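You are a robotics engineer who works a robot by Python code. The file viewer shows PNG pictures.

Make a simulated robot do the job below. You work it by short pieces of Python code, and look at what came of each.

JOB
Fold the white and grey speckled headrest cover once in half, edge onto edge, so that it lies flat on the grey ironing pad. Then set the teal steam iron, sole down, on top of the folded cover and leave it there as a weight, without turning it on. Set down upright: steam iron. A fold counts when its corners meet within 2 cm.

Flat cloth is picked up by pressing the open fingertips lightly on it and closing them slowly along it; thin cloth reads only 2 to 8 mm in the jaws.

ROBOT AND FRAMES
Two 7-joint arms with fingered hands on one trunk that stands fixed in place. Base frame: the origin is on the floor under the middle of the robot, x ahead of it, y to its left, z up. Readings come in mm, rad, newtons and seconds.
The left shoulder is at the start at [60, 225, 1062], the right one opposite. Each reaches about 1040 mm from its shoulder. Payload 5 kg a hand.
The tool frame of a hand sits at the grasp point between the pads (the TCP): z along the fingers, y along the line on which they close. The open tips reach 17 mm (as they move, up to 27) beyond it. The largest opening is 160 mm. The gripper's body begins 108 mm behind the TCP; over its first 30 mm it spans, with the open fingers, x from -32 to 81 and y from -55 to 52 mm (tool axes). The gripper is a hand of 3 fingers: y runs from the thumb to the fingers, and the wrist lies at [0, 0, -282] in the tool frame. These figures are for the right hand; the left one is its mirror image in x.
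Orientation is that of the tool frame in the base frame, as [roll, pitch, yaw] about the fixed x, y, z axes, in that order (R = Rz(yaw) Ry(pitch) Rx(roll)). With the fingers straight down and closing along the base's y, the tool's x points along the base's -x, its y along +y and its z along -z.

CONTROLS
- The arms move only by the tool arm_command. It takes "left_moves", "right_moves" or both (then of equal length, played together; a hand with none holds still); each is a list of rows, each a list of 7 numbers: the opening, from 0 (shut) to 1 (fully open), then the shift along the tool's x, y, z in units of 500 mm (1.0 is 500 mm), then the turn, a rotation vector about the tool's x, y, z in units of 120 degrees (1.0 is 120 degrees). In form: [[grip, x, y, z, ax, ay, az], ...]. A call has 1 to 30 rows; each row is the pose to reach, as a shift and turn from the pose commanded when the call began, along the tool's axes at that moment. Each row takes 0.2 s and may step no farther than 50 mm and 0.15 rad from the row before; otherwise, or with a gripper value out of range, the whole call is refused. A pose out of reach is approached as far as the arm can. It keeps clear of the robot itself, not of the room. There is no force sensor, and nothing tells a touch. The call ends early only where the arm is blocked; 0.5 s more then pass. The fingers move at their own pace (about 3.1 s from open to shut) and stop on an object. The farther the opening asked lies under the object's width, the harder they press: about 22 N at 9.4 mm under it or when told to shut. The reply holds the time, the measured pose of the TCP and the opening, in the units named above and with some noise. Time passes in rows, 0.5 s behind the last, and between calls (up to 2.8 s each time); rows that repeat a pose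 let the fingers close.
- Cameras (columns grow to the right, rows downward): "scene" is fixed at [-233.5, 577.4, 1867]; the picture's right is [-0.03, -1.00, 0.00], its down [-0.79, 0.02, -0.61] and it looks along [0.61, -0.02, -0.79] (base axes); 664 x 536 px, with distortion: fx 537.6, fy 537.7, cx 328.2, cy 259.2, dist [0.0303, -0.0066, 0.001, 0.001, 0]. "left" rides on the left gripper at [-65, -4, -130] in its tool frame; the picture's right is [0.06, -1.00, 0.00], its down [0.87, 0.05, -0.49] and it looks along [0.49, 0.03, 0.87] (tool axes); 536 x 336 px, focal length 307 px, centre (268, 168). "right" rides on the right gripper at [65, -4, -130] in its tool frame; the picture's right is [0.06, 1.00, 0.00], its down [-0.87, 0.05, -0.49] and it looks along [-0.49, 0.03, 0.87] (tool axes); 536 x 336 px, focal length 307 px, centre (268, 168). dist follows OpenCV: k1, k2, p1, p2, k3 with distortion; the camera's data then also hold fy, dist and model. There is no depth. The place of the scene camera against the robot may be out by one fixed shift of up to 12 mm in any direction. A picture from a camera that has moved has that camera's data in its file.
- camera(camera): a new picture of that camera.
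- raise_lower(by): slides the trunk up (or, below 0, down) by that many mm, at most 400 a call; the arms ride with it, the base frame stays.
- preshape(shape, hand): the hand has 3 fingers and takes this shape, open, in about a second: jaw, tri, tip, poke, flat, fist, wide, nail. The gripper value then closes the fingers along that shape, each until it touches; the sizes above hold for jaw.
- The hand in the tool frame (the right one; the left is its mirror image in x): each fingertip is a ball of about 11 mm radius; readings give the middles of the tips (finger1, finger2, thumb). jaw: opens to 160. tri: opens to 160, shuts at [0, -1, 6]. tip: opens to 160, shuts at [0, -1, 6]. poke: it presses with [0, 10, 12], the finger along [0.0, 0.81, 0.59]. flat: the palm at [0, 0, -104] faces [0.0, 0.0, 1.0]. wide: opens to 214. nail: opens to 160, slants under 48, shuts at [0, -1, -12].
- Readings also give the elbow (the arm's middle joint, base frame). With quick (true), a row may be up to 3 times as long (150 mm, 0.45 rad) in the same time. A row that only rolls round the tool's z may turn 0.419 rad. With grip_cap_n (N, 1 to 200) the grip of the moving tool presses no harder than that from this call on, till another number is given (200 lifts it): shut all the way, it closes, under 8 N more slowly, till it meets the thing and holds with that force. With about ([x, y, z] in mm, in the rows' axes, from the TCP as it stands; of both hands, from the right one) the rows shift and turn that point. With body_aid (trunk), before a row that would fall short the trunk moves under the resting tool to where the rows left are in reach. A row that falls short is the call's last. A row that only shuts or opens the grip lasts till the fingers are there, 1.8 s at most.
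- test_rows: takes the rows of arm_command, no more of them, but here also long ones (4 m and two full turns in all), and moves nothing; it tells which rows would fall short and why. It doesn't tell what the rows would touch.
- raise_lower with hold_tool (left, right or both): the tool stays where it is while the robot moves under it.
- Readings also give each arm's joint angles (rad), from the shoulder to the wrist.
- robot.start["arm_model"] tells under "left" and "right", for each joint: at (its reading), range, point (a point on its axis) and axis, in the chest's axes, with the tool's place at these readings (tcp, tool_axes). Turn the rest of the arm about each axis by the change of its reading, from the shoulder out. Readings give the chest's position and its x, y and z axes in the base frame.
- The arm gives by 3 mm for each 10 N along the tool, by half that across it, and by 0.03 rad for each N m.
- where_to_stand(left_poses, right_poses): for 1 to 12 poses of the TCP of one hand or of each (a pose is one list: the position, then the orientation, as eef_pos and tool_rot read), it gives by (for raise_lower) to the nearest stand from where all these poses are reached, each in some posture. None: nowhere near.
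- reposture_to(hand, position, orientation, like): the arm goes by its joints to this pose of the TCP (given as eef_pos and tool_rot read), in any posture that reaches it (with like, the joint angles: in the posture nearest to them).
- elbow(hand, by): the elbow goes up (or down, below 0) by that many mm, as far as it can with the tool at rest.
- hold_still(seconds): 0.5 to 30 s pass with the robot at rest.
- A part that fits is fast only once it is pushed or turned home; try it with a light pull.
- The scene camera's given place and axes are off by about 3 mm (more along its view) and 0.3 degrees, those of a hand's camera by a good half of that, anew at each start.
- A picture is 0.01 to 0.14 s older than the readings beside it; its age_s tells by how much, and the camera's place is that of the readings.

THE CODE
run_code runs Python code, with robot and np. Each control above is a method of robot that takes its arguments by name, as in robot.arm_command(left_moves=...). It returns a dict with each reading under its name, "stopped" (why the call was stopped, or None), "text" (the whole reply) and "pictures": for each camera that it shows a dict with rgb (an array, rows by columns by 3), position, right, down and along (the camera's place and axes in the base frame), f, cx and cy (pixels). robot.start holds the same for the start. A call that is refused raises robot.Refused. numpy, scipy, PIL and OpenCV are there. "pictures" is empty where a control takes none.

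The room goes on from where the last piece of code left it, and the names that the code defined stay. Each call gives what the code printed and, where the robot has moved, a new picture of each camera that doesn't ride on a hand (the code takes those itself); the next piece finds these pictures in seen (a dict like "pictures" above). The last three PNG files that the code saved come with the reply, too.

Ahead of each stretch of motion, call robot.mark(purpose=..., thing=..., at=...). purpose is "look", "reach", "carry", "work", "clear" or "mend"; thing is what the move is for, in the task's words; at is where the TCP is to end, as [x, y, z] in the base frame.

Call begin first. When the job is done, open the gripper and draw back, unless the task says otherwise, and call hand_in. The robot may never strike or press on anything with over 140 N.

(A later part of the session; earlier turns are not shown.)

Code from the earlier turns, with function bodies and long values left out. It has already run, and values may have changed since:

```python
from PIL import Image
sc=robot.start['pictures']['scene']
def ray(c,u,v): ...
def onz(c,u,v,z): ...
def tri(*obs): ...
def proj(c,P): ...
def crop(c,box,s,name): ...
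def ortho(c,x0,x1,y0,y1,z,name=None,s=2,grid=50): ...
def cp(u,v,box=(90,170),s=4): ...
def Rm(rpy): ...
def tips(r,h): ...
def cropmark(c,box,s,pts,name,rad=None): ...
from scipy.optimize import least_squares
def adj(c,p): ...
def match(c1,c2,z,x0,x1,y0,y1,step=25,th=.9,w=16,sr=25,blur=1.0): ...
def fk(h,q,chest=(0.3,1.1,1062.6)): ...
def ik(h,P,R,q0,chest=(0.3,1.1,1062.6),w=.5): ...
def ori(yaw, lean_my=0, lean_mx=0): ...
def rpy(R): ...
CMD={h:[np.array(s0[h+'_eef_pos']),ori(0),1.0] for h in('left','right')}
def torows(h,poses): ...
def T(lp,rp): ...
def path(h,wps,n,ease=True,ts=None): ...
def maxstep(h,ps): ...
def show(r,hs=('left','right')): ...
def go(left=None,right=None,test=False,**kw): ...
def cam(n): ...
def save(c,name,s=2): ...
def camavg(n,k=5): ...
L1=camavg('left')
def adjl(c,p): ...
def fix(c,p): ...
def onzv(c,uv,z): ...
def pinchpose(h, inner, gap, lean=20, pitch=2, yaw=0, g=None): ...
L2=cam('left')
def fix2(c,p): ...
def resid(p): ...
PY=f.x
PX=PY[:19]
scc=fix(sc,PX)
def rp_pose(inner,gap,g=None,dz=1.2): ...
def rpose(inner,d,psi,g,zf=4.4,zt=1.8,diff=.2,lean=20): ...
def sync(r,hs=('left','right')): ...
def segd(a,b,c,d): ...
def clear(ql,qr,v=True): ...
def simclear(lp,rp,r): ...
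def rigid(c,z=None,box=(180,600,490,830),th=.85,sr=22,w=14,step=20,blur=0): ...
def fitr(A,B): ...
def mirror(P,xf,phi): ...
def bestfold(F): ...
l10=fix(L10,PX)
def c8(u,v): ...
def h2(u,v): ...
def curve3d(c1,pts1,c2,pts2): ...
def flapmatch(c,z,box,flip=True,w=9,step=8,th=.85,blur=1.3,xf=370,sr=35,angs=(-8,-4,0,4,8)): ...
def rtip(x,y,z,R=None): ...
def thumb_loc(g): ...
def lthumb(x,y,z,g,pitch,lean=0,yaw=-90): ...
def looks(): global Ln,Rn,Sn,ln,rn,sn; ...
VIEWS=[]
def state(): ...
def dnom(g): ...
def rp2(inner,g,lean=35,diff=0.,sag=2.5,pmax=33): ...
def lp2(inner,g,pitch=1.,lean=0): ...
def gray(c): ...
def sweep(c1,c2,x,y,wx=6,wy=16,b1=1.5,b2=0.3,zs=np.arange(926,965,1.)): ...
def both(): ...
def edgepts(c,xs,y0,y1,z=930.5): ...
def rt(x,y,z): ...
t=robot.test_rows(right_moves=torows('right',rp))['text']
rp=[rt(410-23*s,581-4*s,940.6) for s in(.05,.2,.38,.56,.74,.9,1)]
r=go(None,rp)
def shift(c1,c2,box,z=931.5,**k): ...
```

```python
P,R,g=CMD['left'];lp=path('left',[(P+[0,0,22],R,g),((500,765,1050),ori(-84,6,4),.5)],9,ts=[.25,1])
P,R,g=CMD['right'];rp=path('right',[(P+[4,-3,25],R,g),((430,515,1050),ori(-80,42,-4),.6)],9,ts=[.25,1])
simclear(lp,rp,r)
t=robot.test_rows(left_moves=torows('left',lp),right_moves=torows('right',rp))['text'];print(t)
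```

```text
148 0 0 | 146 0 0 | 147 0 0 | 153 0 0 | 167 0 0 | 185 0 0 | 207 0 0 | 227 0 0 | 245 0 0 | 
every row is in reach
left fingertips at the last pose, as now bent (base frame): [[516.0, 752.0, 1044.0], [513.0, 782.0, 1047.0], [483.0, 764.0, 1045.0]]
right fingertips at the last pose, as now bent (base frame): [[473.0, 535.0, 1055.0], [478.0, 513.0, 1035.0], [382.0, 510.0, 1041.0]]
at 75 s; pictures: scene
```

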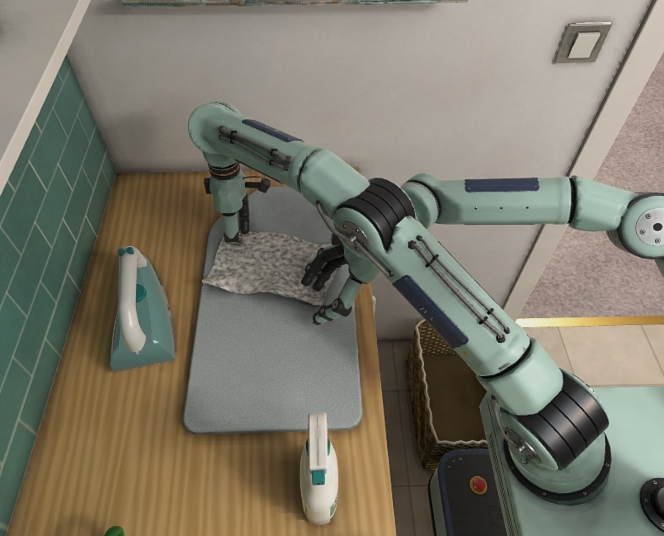

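```python
robot.mark(purpose='clear',thing='headrest cover',at=[500,765,1050])
r=go(lp,rp);looks()
a=ortho(ln,320,600,650,850,931,s=3,grid=20);b=ortho(rn,320,600,480,820,931,s=3,grid=20)
Image.fromarray(np.hstack([a,b])).save('a.png');save(Ln,'l.png');crop(Sn,(195,210,360,320),8,'s.png')
```

```text
t 77.4 stopped None chest [0.3, 0.1, 1063.2]
left [499.0, 766.8, 1050.9] err [-1.   1.8  0.9] [ 0.005 -0.001 -0.005] gap 48.3 elbow [247.6, 464.6, 1325.8] q [0.553, 0.522, -0.384, 0.908, -0.532, 1.607, -1.237]
   tips [[-14.7, 35.2, 6.5], [15.4, 34.6, 5.6], [-0.1, -36.9, 4.9]] [[535.9, 756.4, 1045.9], [532.1, 786.0, 1049.7], [462.8, 763.6, 1043.0]]
right [429.1, 515.1, 1047.9] err [-0.9  0.1 -2.1] [-0.    -0.     0.005] gap 95.2 elbow [326.8, -11.5, 1273.3] q [-0.747, 1.175, 0.559, 1.002, -0.574, 0.892, 0.749]
   tips [[15.2, 57.7, 7.0], [-14.7, 57.9, 6.8], [0.0, -59.8, 4.7]] [[483.8, 538.6, 1055.6], [488.0, 516.7, 1035.8], [369.6, 510.2, 1041.6]]
at 78 s; pictures: scene, a.png, l.png, s.png
```

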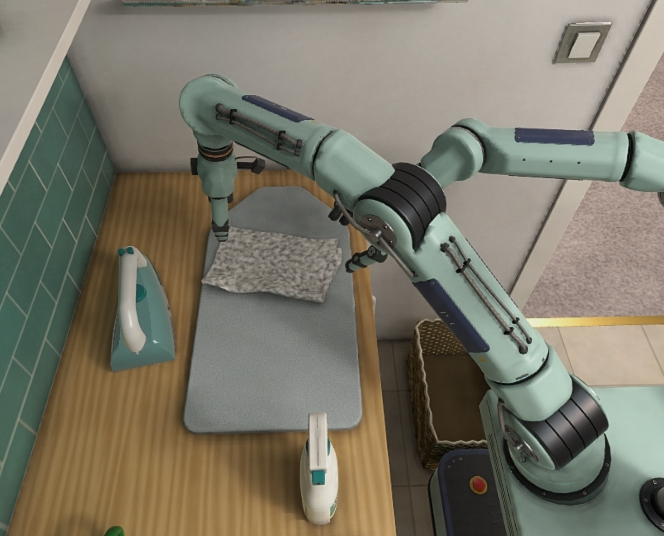

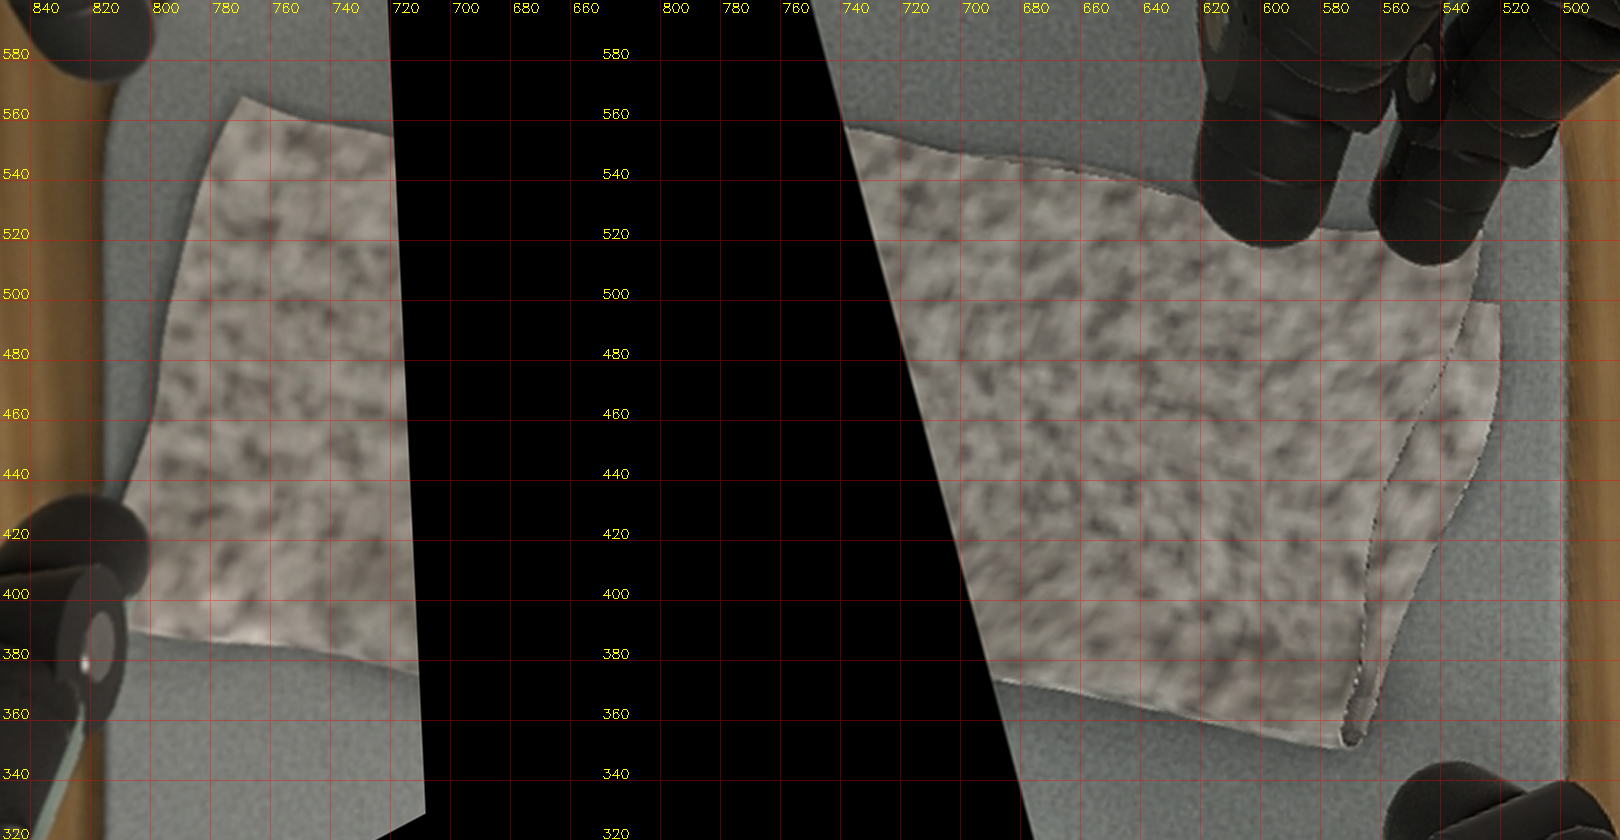

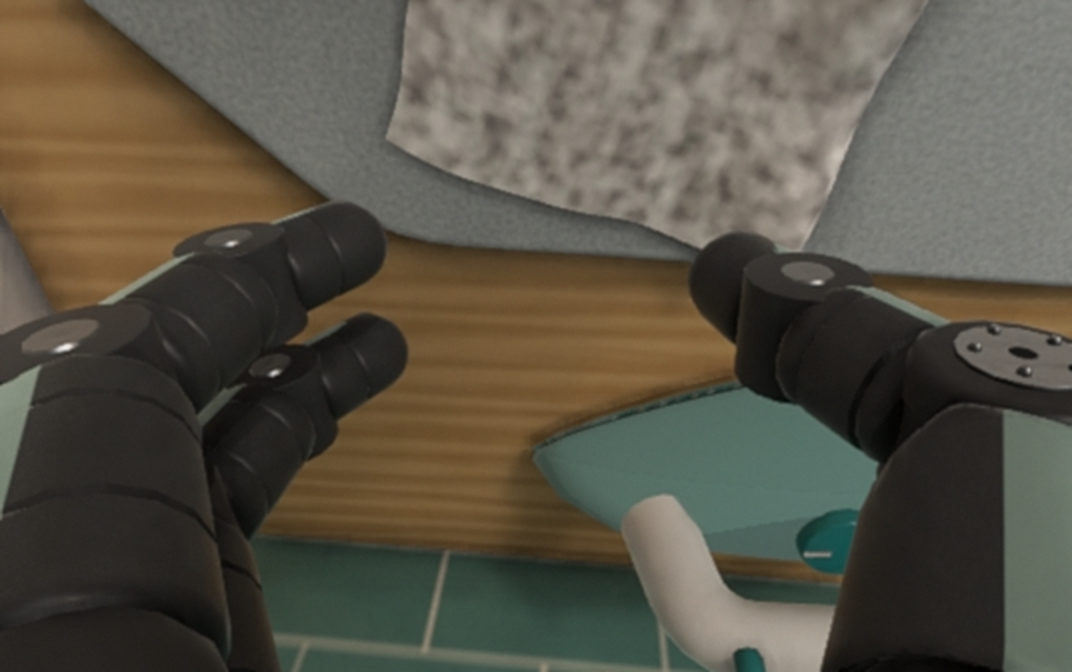

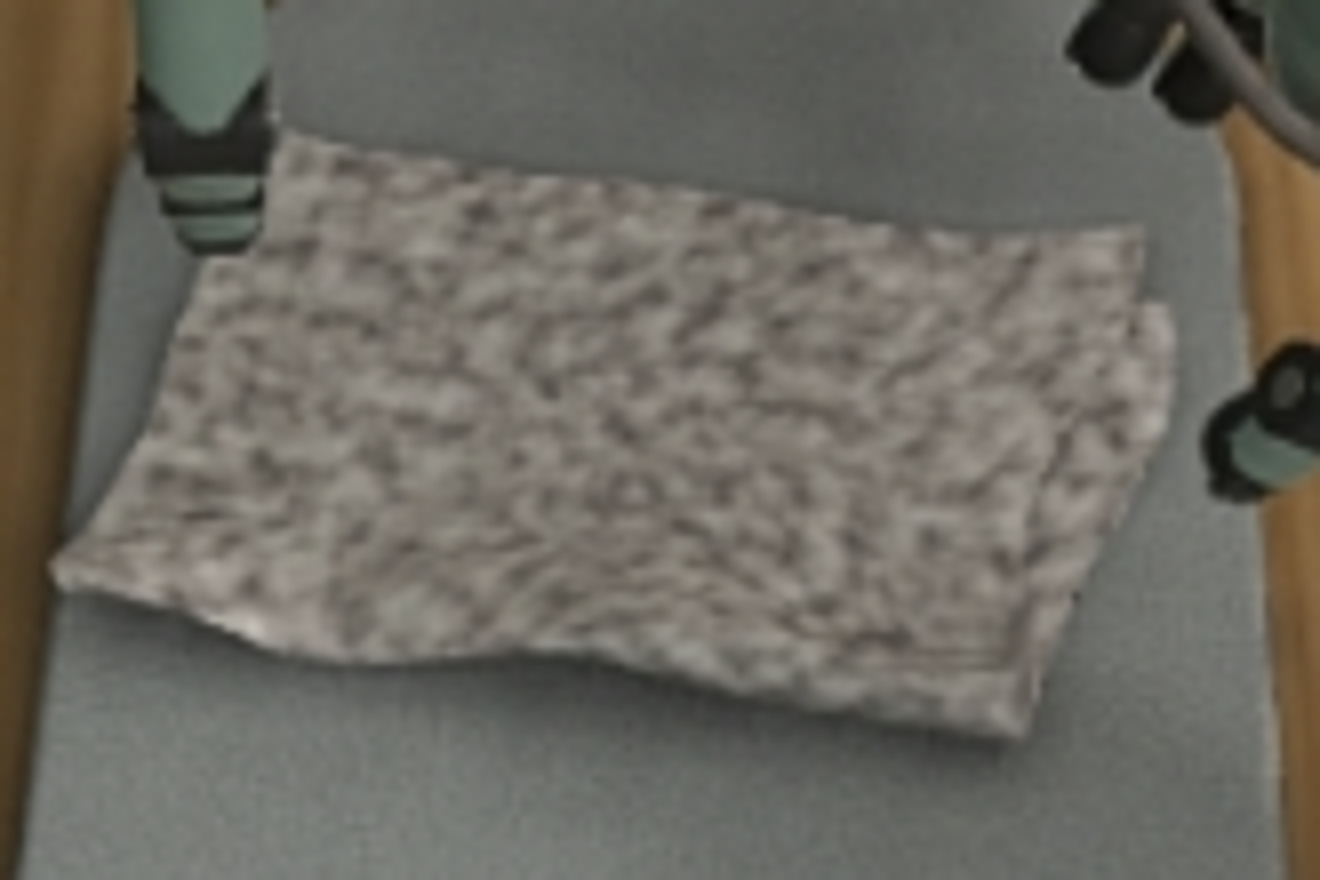

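```python
l1=fix2(L1,PY);l2=fix2(L2,PY);ltop=fix(VIEWS[6][1],PX);lnow=ln
print([ (i,np.round(v[1]['position'])) for i,v in enumerate(VIEWS)])
crop(sc,(100,235,190,380),8,'a.png')
crop(VIEWS[6][1],(230,150,536,336),4,'l.png')
crop(Ln,(250,170,460,336),5,'r.png')
```

```text
[(0, array([ 461.,  691., 1087.])), (1, array([ 481.,  691., 1087.])), (2, array([ 381.,  681., 1117.])), (3, array([ 386.,  682., 1079.])), (4, array([ 382.,  681., 1077.])), (5, array([ 412.,  678., 1146.])), (6, array([ 445.,  672., 1182.])), (7, array([ 353.,  680., 1080.])), (8, array([ 386.,  681., 1079.])), (9, array([ 481.,  686., 1080.])), (10, array([ 517.,  686., 1079.])), (11, array([ 535.,  685., 1080.])), (12, array([ 535.,  685., 1082.])), (13, array([ 534.,  685., 1082.])), (14, array([ 535.,  685., 1082.])), (15, array([ 491.,  687., 1174.]))]
at 78 s; pictures: a.png, l.png, r.png
```

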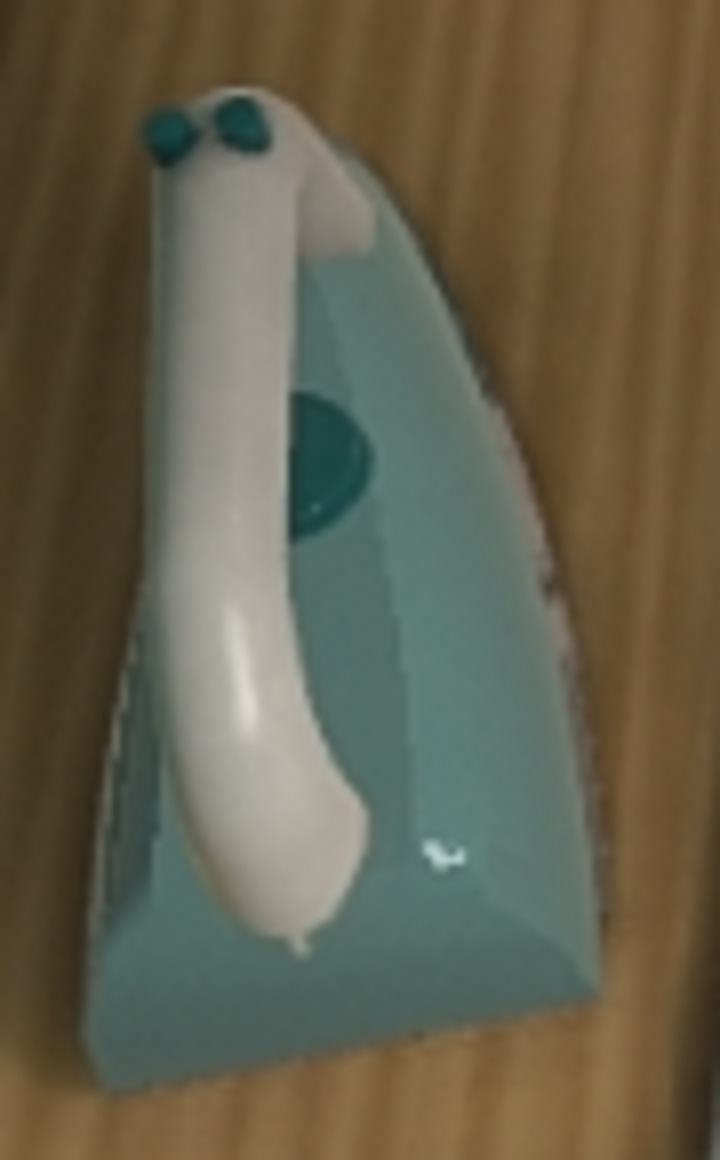

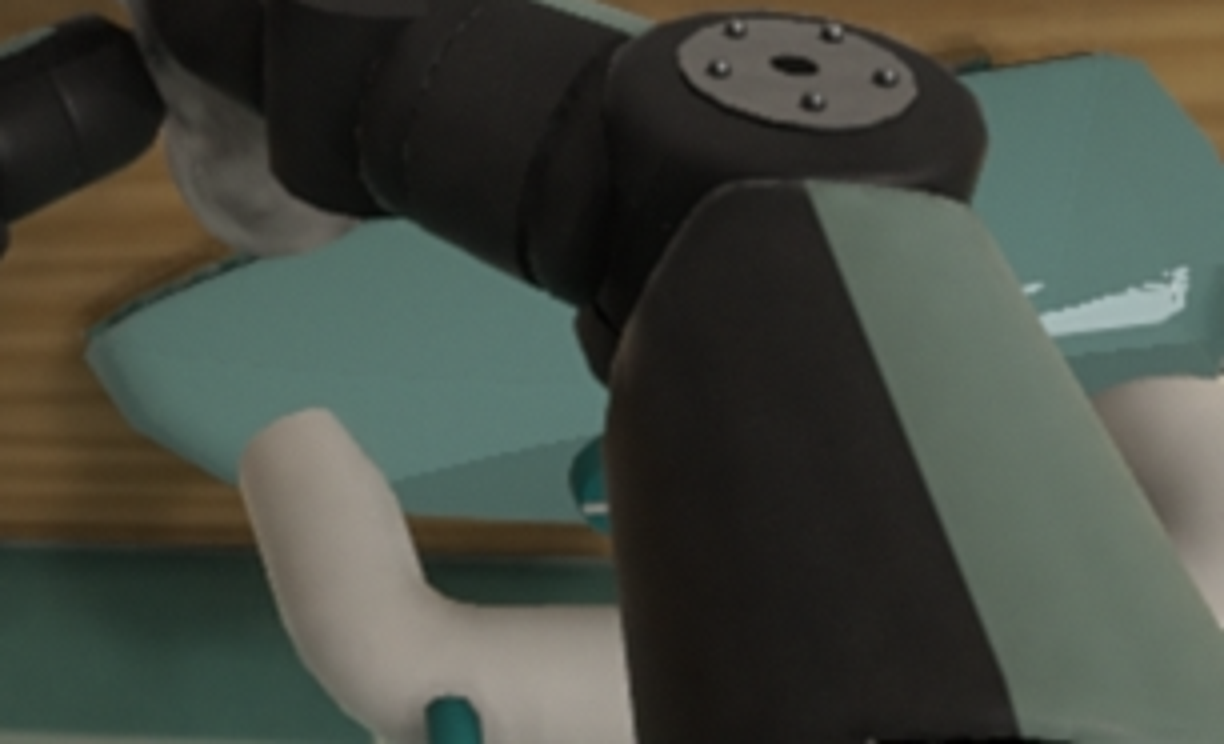

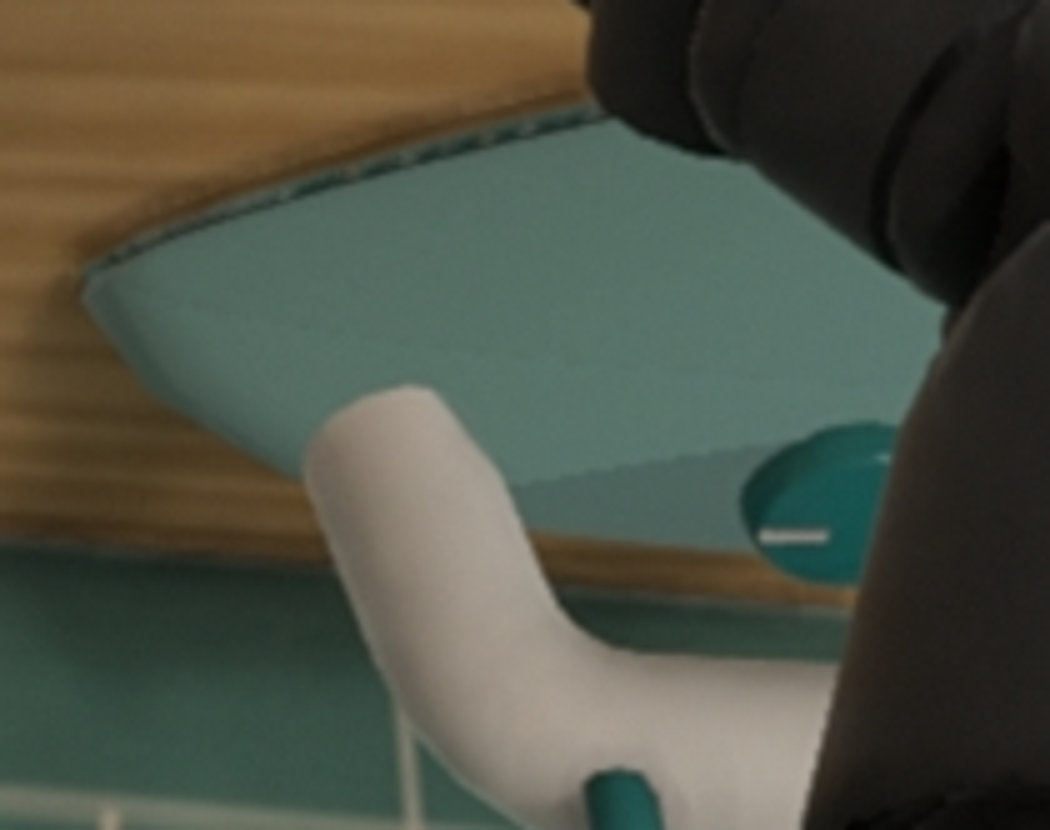

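```python
cs=lambda u,v:cp(u,v,(100,235),8);ct=lambda u,v:cp(u,v,(230,150),4);cn=lambda u,v:cp(u,v,(250,170),5)
print('tip',tri((lnow,*cn(82,288)),(ltop,*ct(86,348)),(l10,*h2(383,550)),(fix(VIEWS[2][1],PX),*h2(340,620))))
print('heelR',tri((scc,*cs(600,993)),(l1,*h2(570,363)),(l2,*h2(577,457))))
print('heelL',tri((scc,*cs(105,1095)),(l1,*h2(617,568))))
print('dial mark',tri((lnow,*cn(760,537)),(ltop,*ct(585,509)),(l10,*h2(657,630)),(l1,*h2(317,596))))
print('dial c',tri((l10,*h2(698,615)),(l1,*h2(355,585)),(scc,*cs(300,462))))
print('button base',tri((lnow,*cn(620,775)),(ltop,*ct(451,700)),(scc,*cs(255,145))))
print('table z by pad/wall', tri((l1,*h2(872,255)),(scc,184.5,420)))
for z in(1020,1030,1040,1050):
    print(z,'handle',onz(scc,*cs(228,250),z).round(),onz(scc,*cs(223,560),z).round(),'w',np.linalg.norm(onz(scc,*cs(162,400),z)-onz(scc,*cs(292,400),z)).round(1))
# handle's lower silhouette from the hand views: tangent planes
def plane(c,a,b):
    p,d1=ray(c,*a);_,d2=ray(c,*b);n=np.cross(d1,d2);return p,n/np.linalg.norm(n)
pls=[plane(scc,cs(297,250),cs(289,560)),plane(scc,cs(160,250),cs(158,560)),plane(lnow,cn(650,655),cn(830,662)),plane(ltop,ct(480,604),ct(615,605)),plane(l1,h2(290,640),h2(450,627))]
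def hr(p):
    r=[]
    for x,y,z in((330,p[0],p[1]),(400,p[2],p[3])):
        r+=[abs((np.array([x,y,z])-q)@n)-p[4] for q,n in pls]
    return r
o=least_squares(hr,[930,1045,940,1045,16]);print(o.x.round(1),np.round(o.fun,1))
```

```text
tip (array([503.2, 955.4, 922. ]), [1.1, 1.5, 0.5, 1.0])
heelR (array([242.6, 850.4, 922.5]), [0.9, 1.1, 1.3])
heelL (array([214.8, 957.5, 954.2]), [10.4, 10.4])
dial mark (array([371.3, 931.2, 994.3]), [0.8, 0.7, 0.3, 0.5])
dial c (array([352.7, 924.9, 992.7]), [1.8, 1.9, 2.2])
button base (array([ 408.4,  929.2, 1043.5]), [1.6, 1.2, 0.8])
table z by pad/wall (array([110.7, 800.7, 945.4]), [9.3, 9.3])
1020 handle [ 395.  941. 1020.] [ 306.  924. 1020.] w 30.5
1030 handle [ 388.  936. 1030.] [ 299.  920. 1030.] w 30.1
1040 handle [ 380.  932. 1040.] [ 293.  916. 1040.] w 29.7
1050 handle [ 373.  927. 1050.] [ 286.  912. 1050.] w 29.4
[ 922.6 1040.   937.1 1033.6   14.9] [-0.6 -0.6  0.7 -0.4 -0.3  0.5  0.6 -0.4 -0.1  0.6]
at 78 s; pictures: none, as the robot has not moved
```

```python
def lf(x,y,z): return lp2((x,y,z),80,pitch=-4)
lp=path('left',[lf(445,682,985),lf(434,665,942.3)],10)
rp=[tuple(CMD['right'])]*10
simclear(lp,rp,r)
t=robot.test_rows(left_moves=torows('left',lp+[lf(408,668,942.3)]))['text'];print(t)
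```

```text
254 0 0 | 263 0 0 | 271 0 0 | 276 0 0 | 279 0 0 | 280 0 0 | 278 0 0 | 277 0 0 | 274 0 0 | 272 0 0 | 
every row is in reach
left fingertips at the last pose, as now bent (base frame): [[405.0, 653.0, 942.0], [405.0, 683.0, 943.0], [306.0, 668.0, 951.0]]
at 78 s; pictures: scene
```

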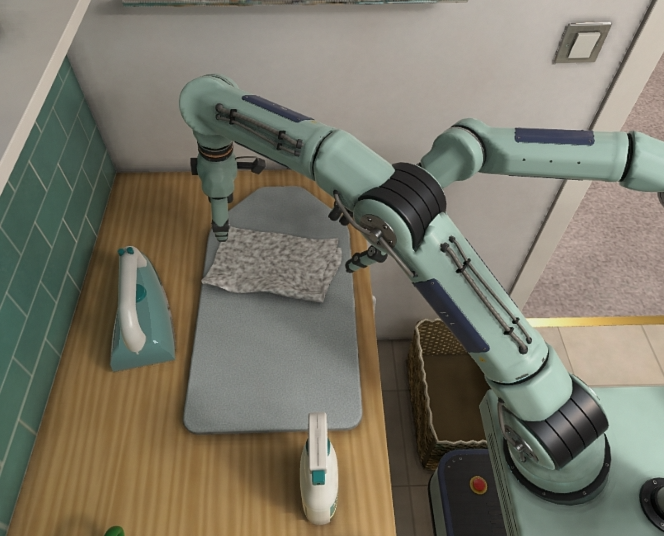

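```python
lp=path('left',[lf(440,668,985),lf(430,652,942.2)],10)
robot.mark(purpose='reach',thing='headrest cover, top layer',at=[float(x) for x in lp[-1][0]])
r=go(lp,None);looks();both()
```

```text
t 80.3 stopped None chest [0.2, -0.0, 1063.2]
left [377.4, 651.8, 953.6] err [-2.7 -0.2  1.6] [ 0.001 -0.003  0.003] gap 79.1 elbow [173.9, 426.6, 1390.8] q [0.468, 0.253, -0.396, 1.651, -0.559, 1.232, -1.079]
   tips [[-14.5, 49.9, 5.8], [15.4, 49.3, 6.3], [-0.4, -51.9, 5.1]] [[426.8, 637.5, 944.5], [426.1, 667.4, 944.0], [325.3, 651.2, 952.0]]
at 80 s; pictures: scene, r.png, s.png, l.png
```

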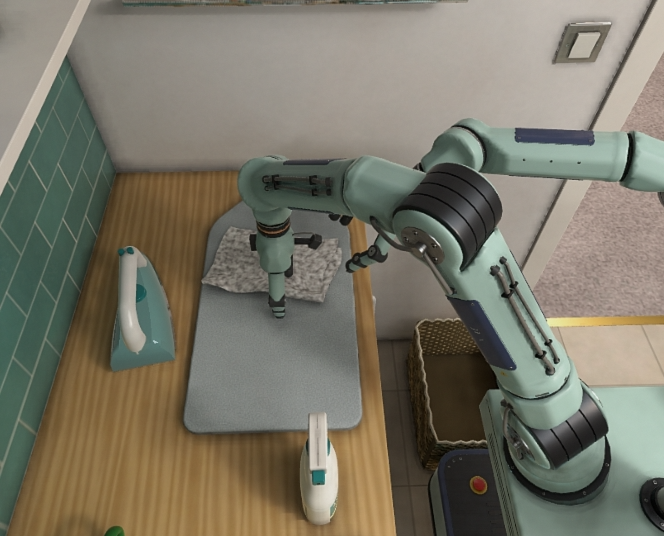

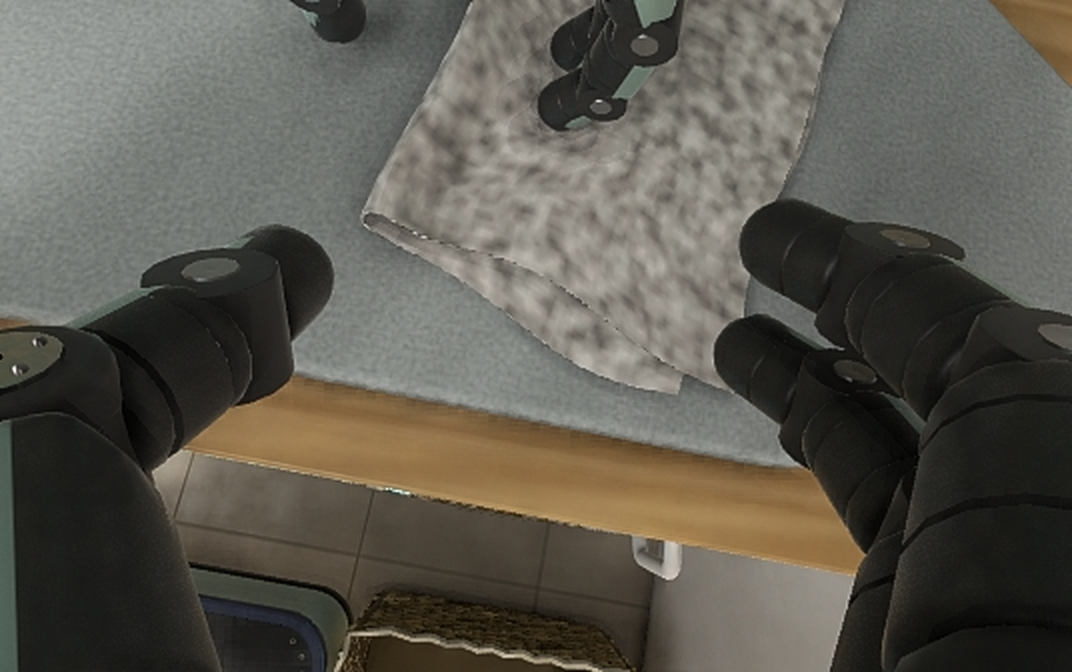

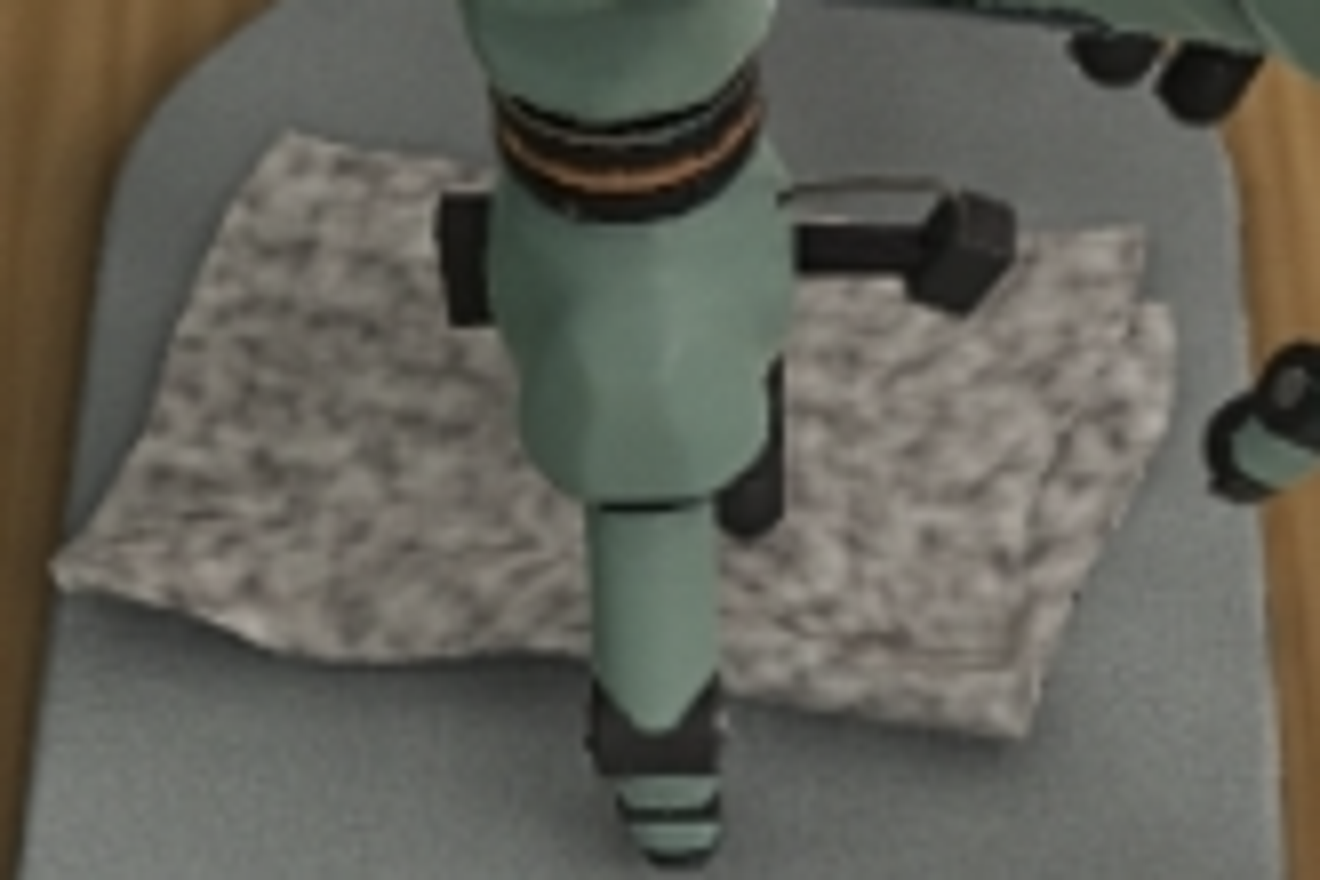

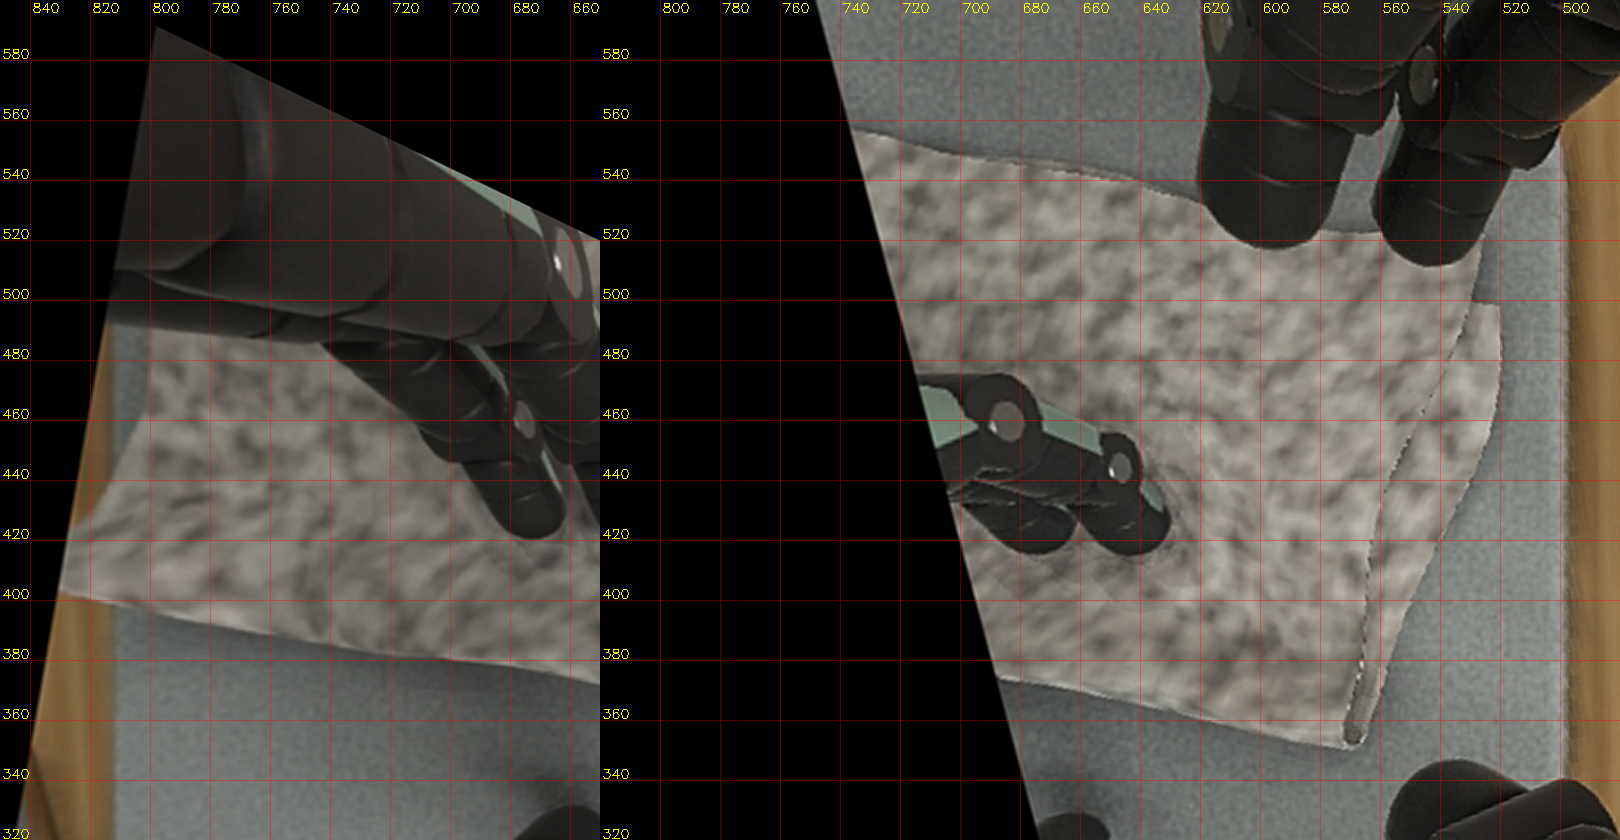

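```python
lp=[lf(430-25*s,652+1*s,942.2) for s in(.06,.18,.32,.47,.62,.77,.9,1)]
robot.mark(purpose='work',thing='headrest cover, even up the corners',at=[float(x) for x in lp[-1][0]])
r=go(lp,None);looks();both()
ortho(sn,320,600,480,840,931,'r.png',s=3,grid=20)
```

```text
t 82.4 stopped None chest [0.3, -0.1, 1063.2]
left [355.3, 652.7, 951.8] err [ 0.2 -0.3 -0.2] [ 0.002 -0.005  0.   ] gap 79.7 elbow [157.7, 423.0, 1400.1] q [0.487, 0.211, -0.407, 1.705, -0.552, 1.199, -1.096]
   tips [[-14.5, 49.9, 5.8], [15.3, 51.1, 5.3], [-0.4, -51.9, 5.1]] [[404.7, 638.2, 942.8], [405.9, 668.0, 943.2], [303.2, 652.3, 950.1]]
at 82 s; pictures: scene, s.png, l.png, r.png
```

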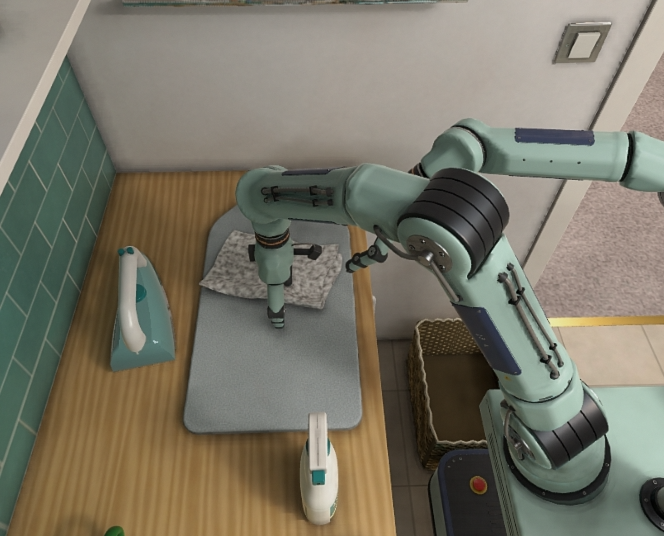

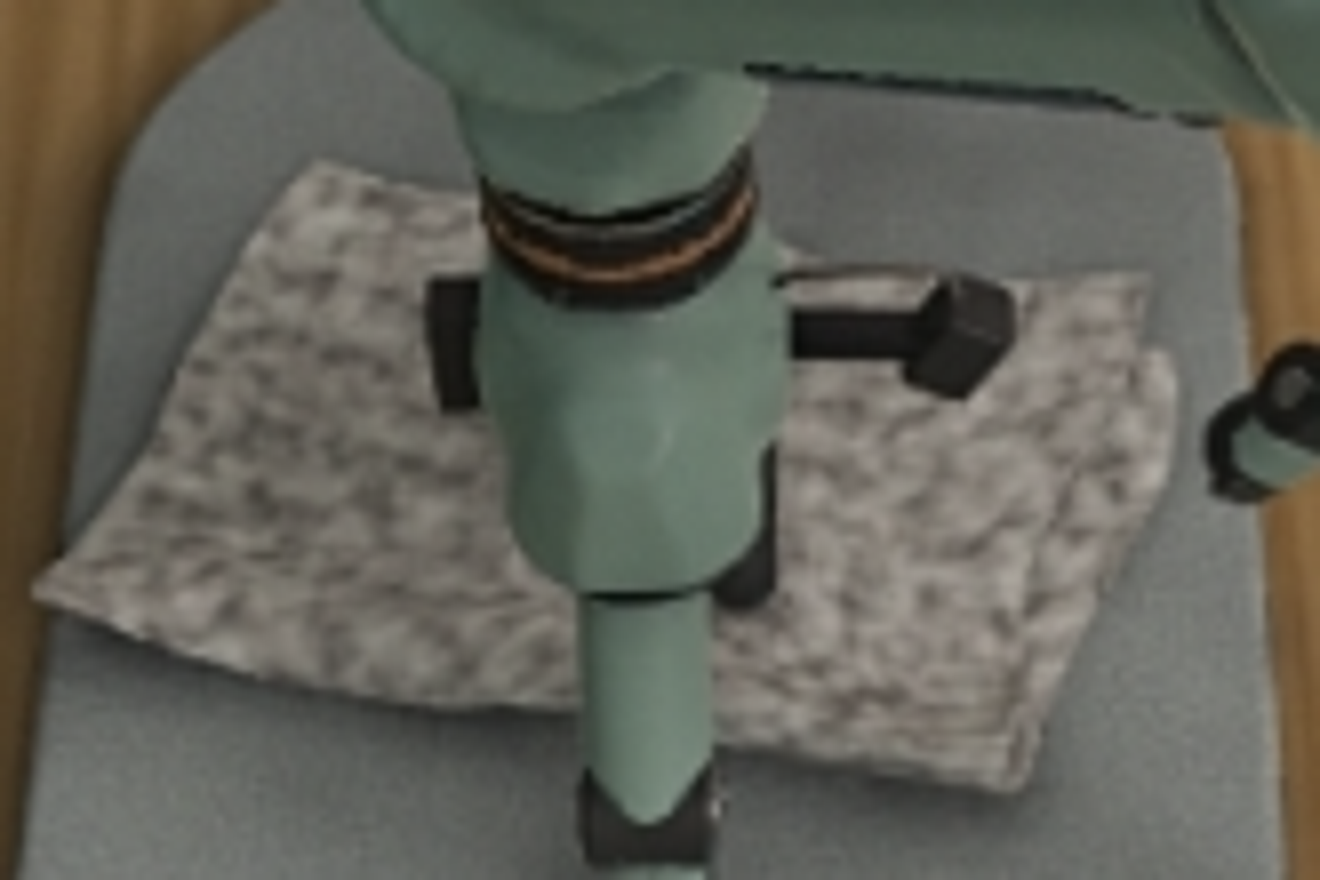

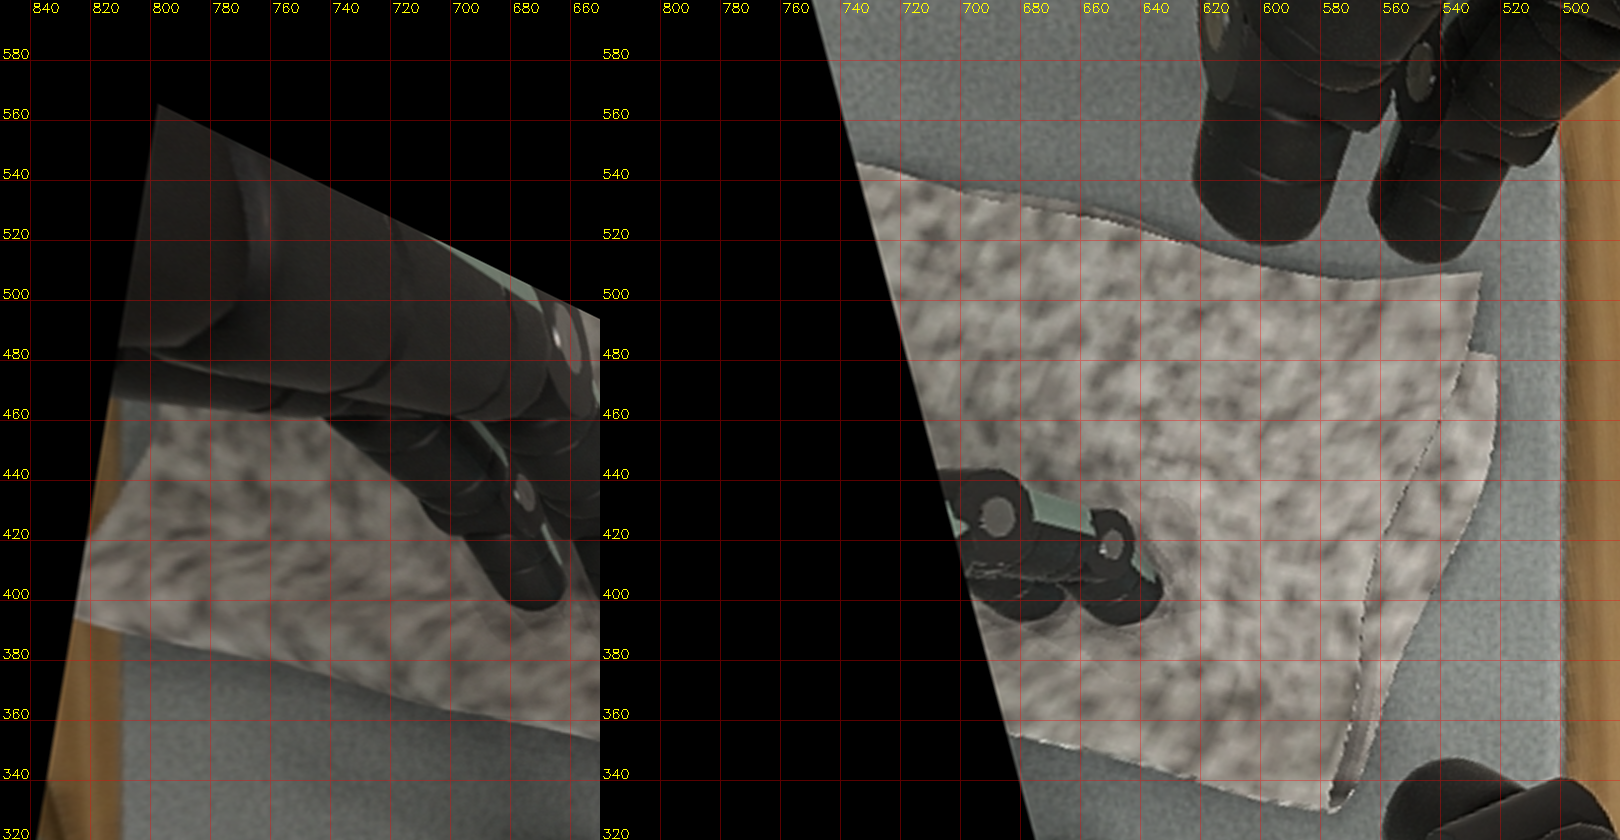

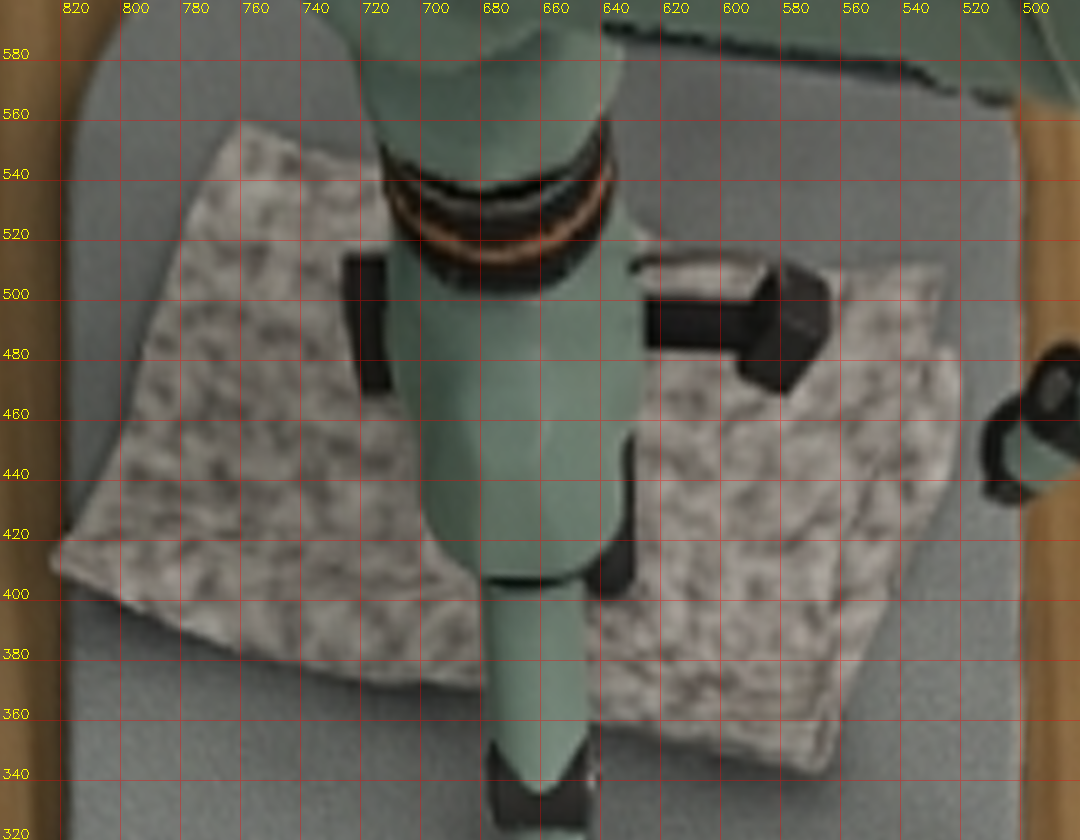

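```python
lp=[]
for s in np.linspace(0,1,6)[1:]: lp.append(lp2((405,653-7*s,942.0),80-31*s,pitch=-4+4.3*s))
lp.append(lp[-1])
for s in np.linspace(0,1,7)[1:]: lp.append(lp2((405-23*s,646+2*s,941.8),49-17*s,pitch=.3))
print([round(dnom(p[2]*160)) for p in lp])
robot.mark(purpose='work',thing='headrest cover, even up the corners',at=[float(x) for x in lp[-1][0]])
r=go(lp,None);looks();both()
ortho(sn,320,600,480,840,931,'r.png',s=3,grid=20)
```

```text
[96, 90, 83, 77, 71, 71, 68, 65, 61, 57, 53, 48]
t 85.3 stopped None chest [0.3, -0.3, 1063.2]
left [358.4, 647.3, 950.3] err [ 0.1 -0.7  3.1] [ 0.001 -0.006  0.006] gap 33.6 elbow [143.8, 417.9, 1407.4] q [0.51, 0.176, -0.396, 1.759, -0.473, 1.101, -1.105]
   tips [[-15.4, 31.6, 6.5], [14.6, 28.1, 6.6], [-0.2, -28.4, 4.3]] [[390.2, 632.1, 944.2], [386.5, 662.1, 944.0], [330.1, 646.9, 945.7]]
at 85 s; pictures: scene, s.png, l.png, r.png
```

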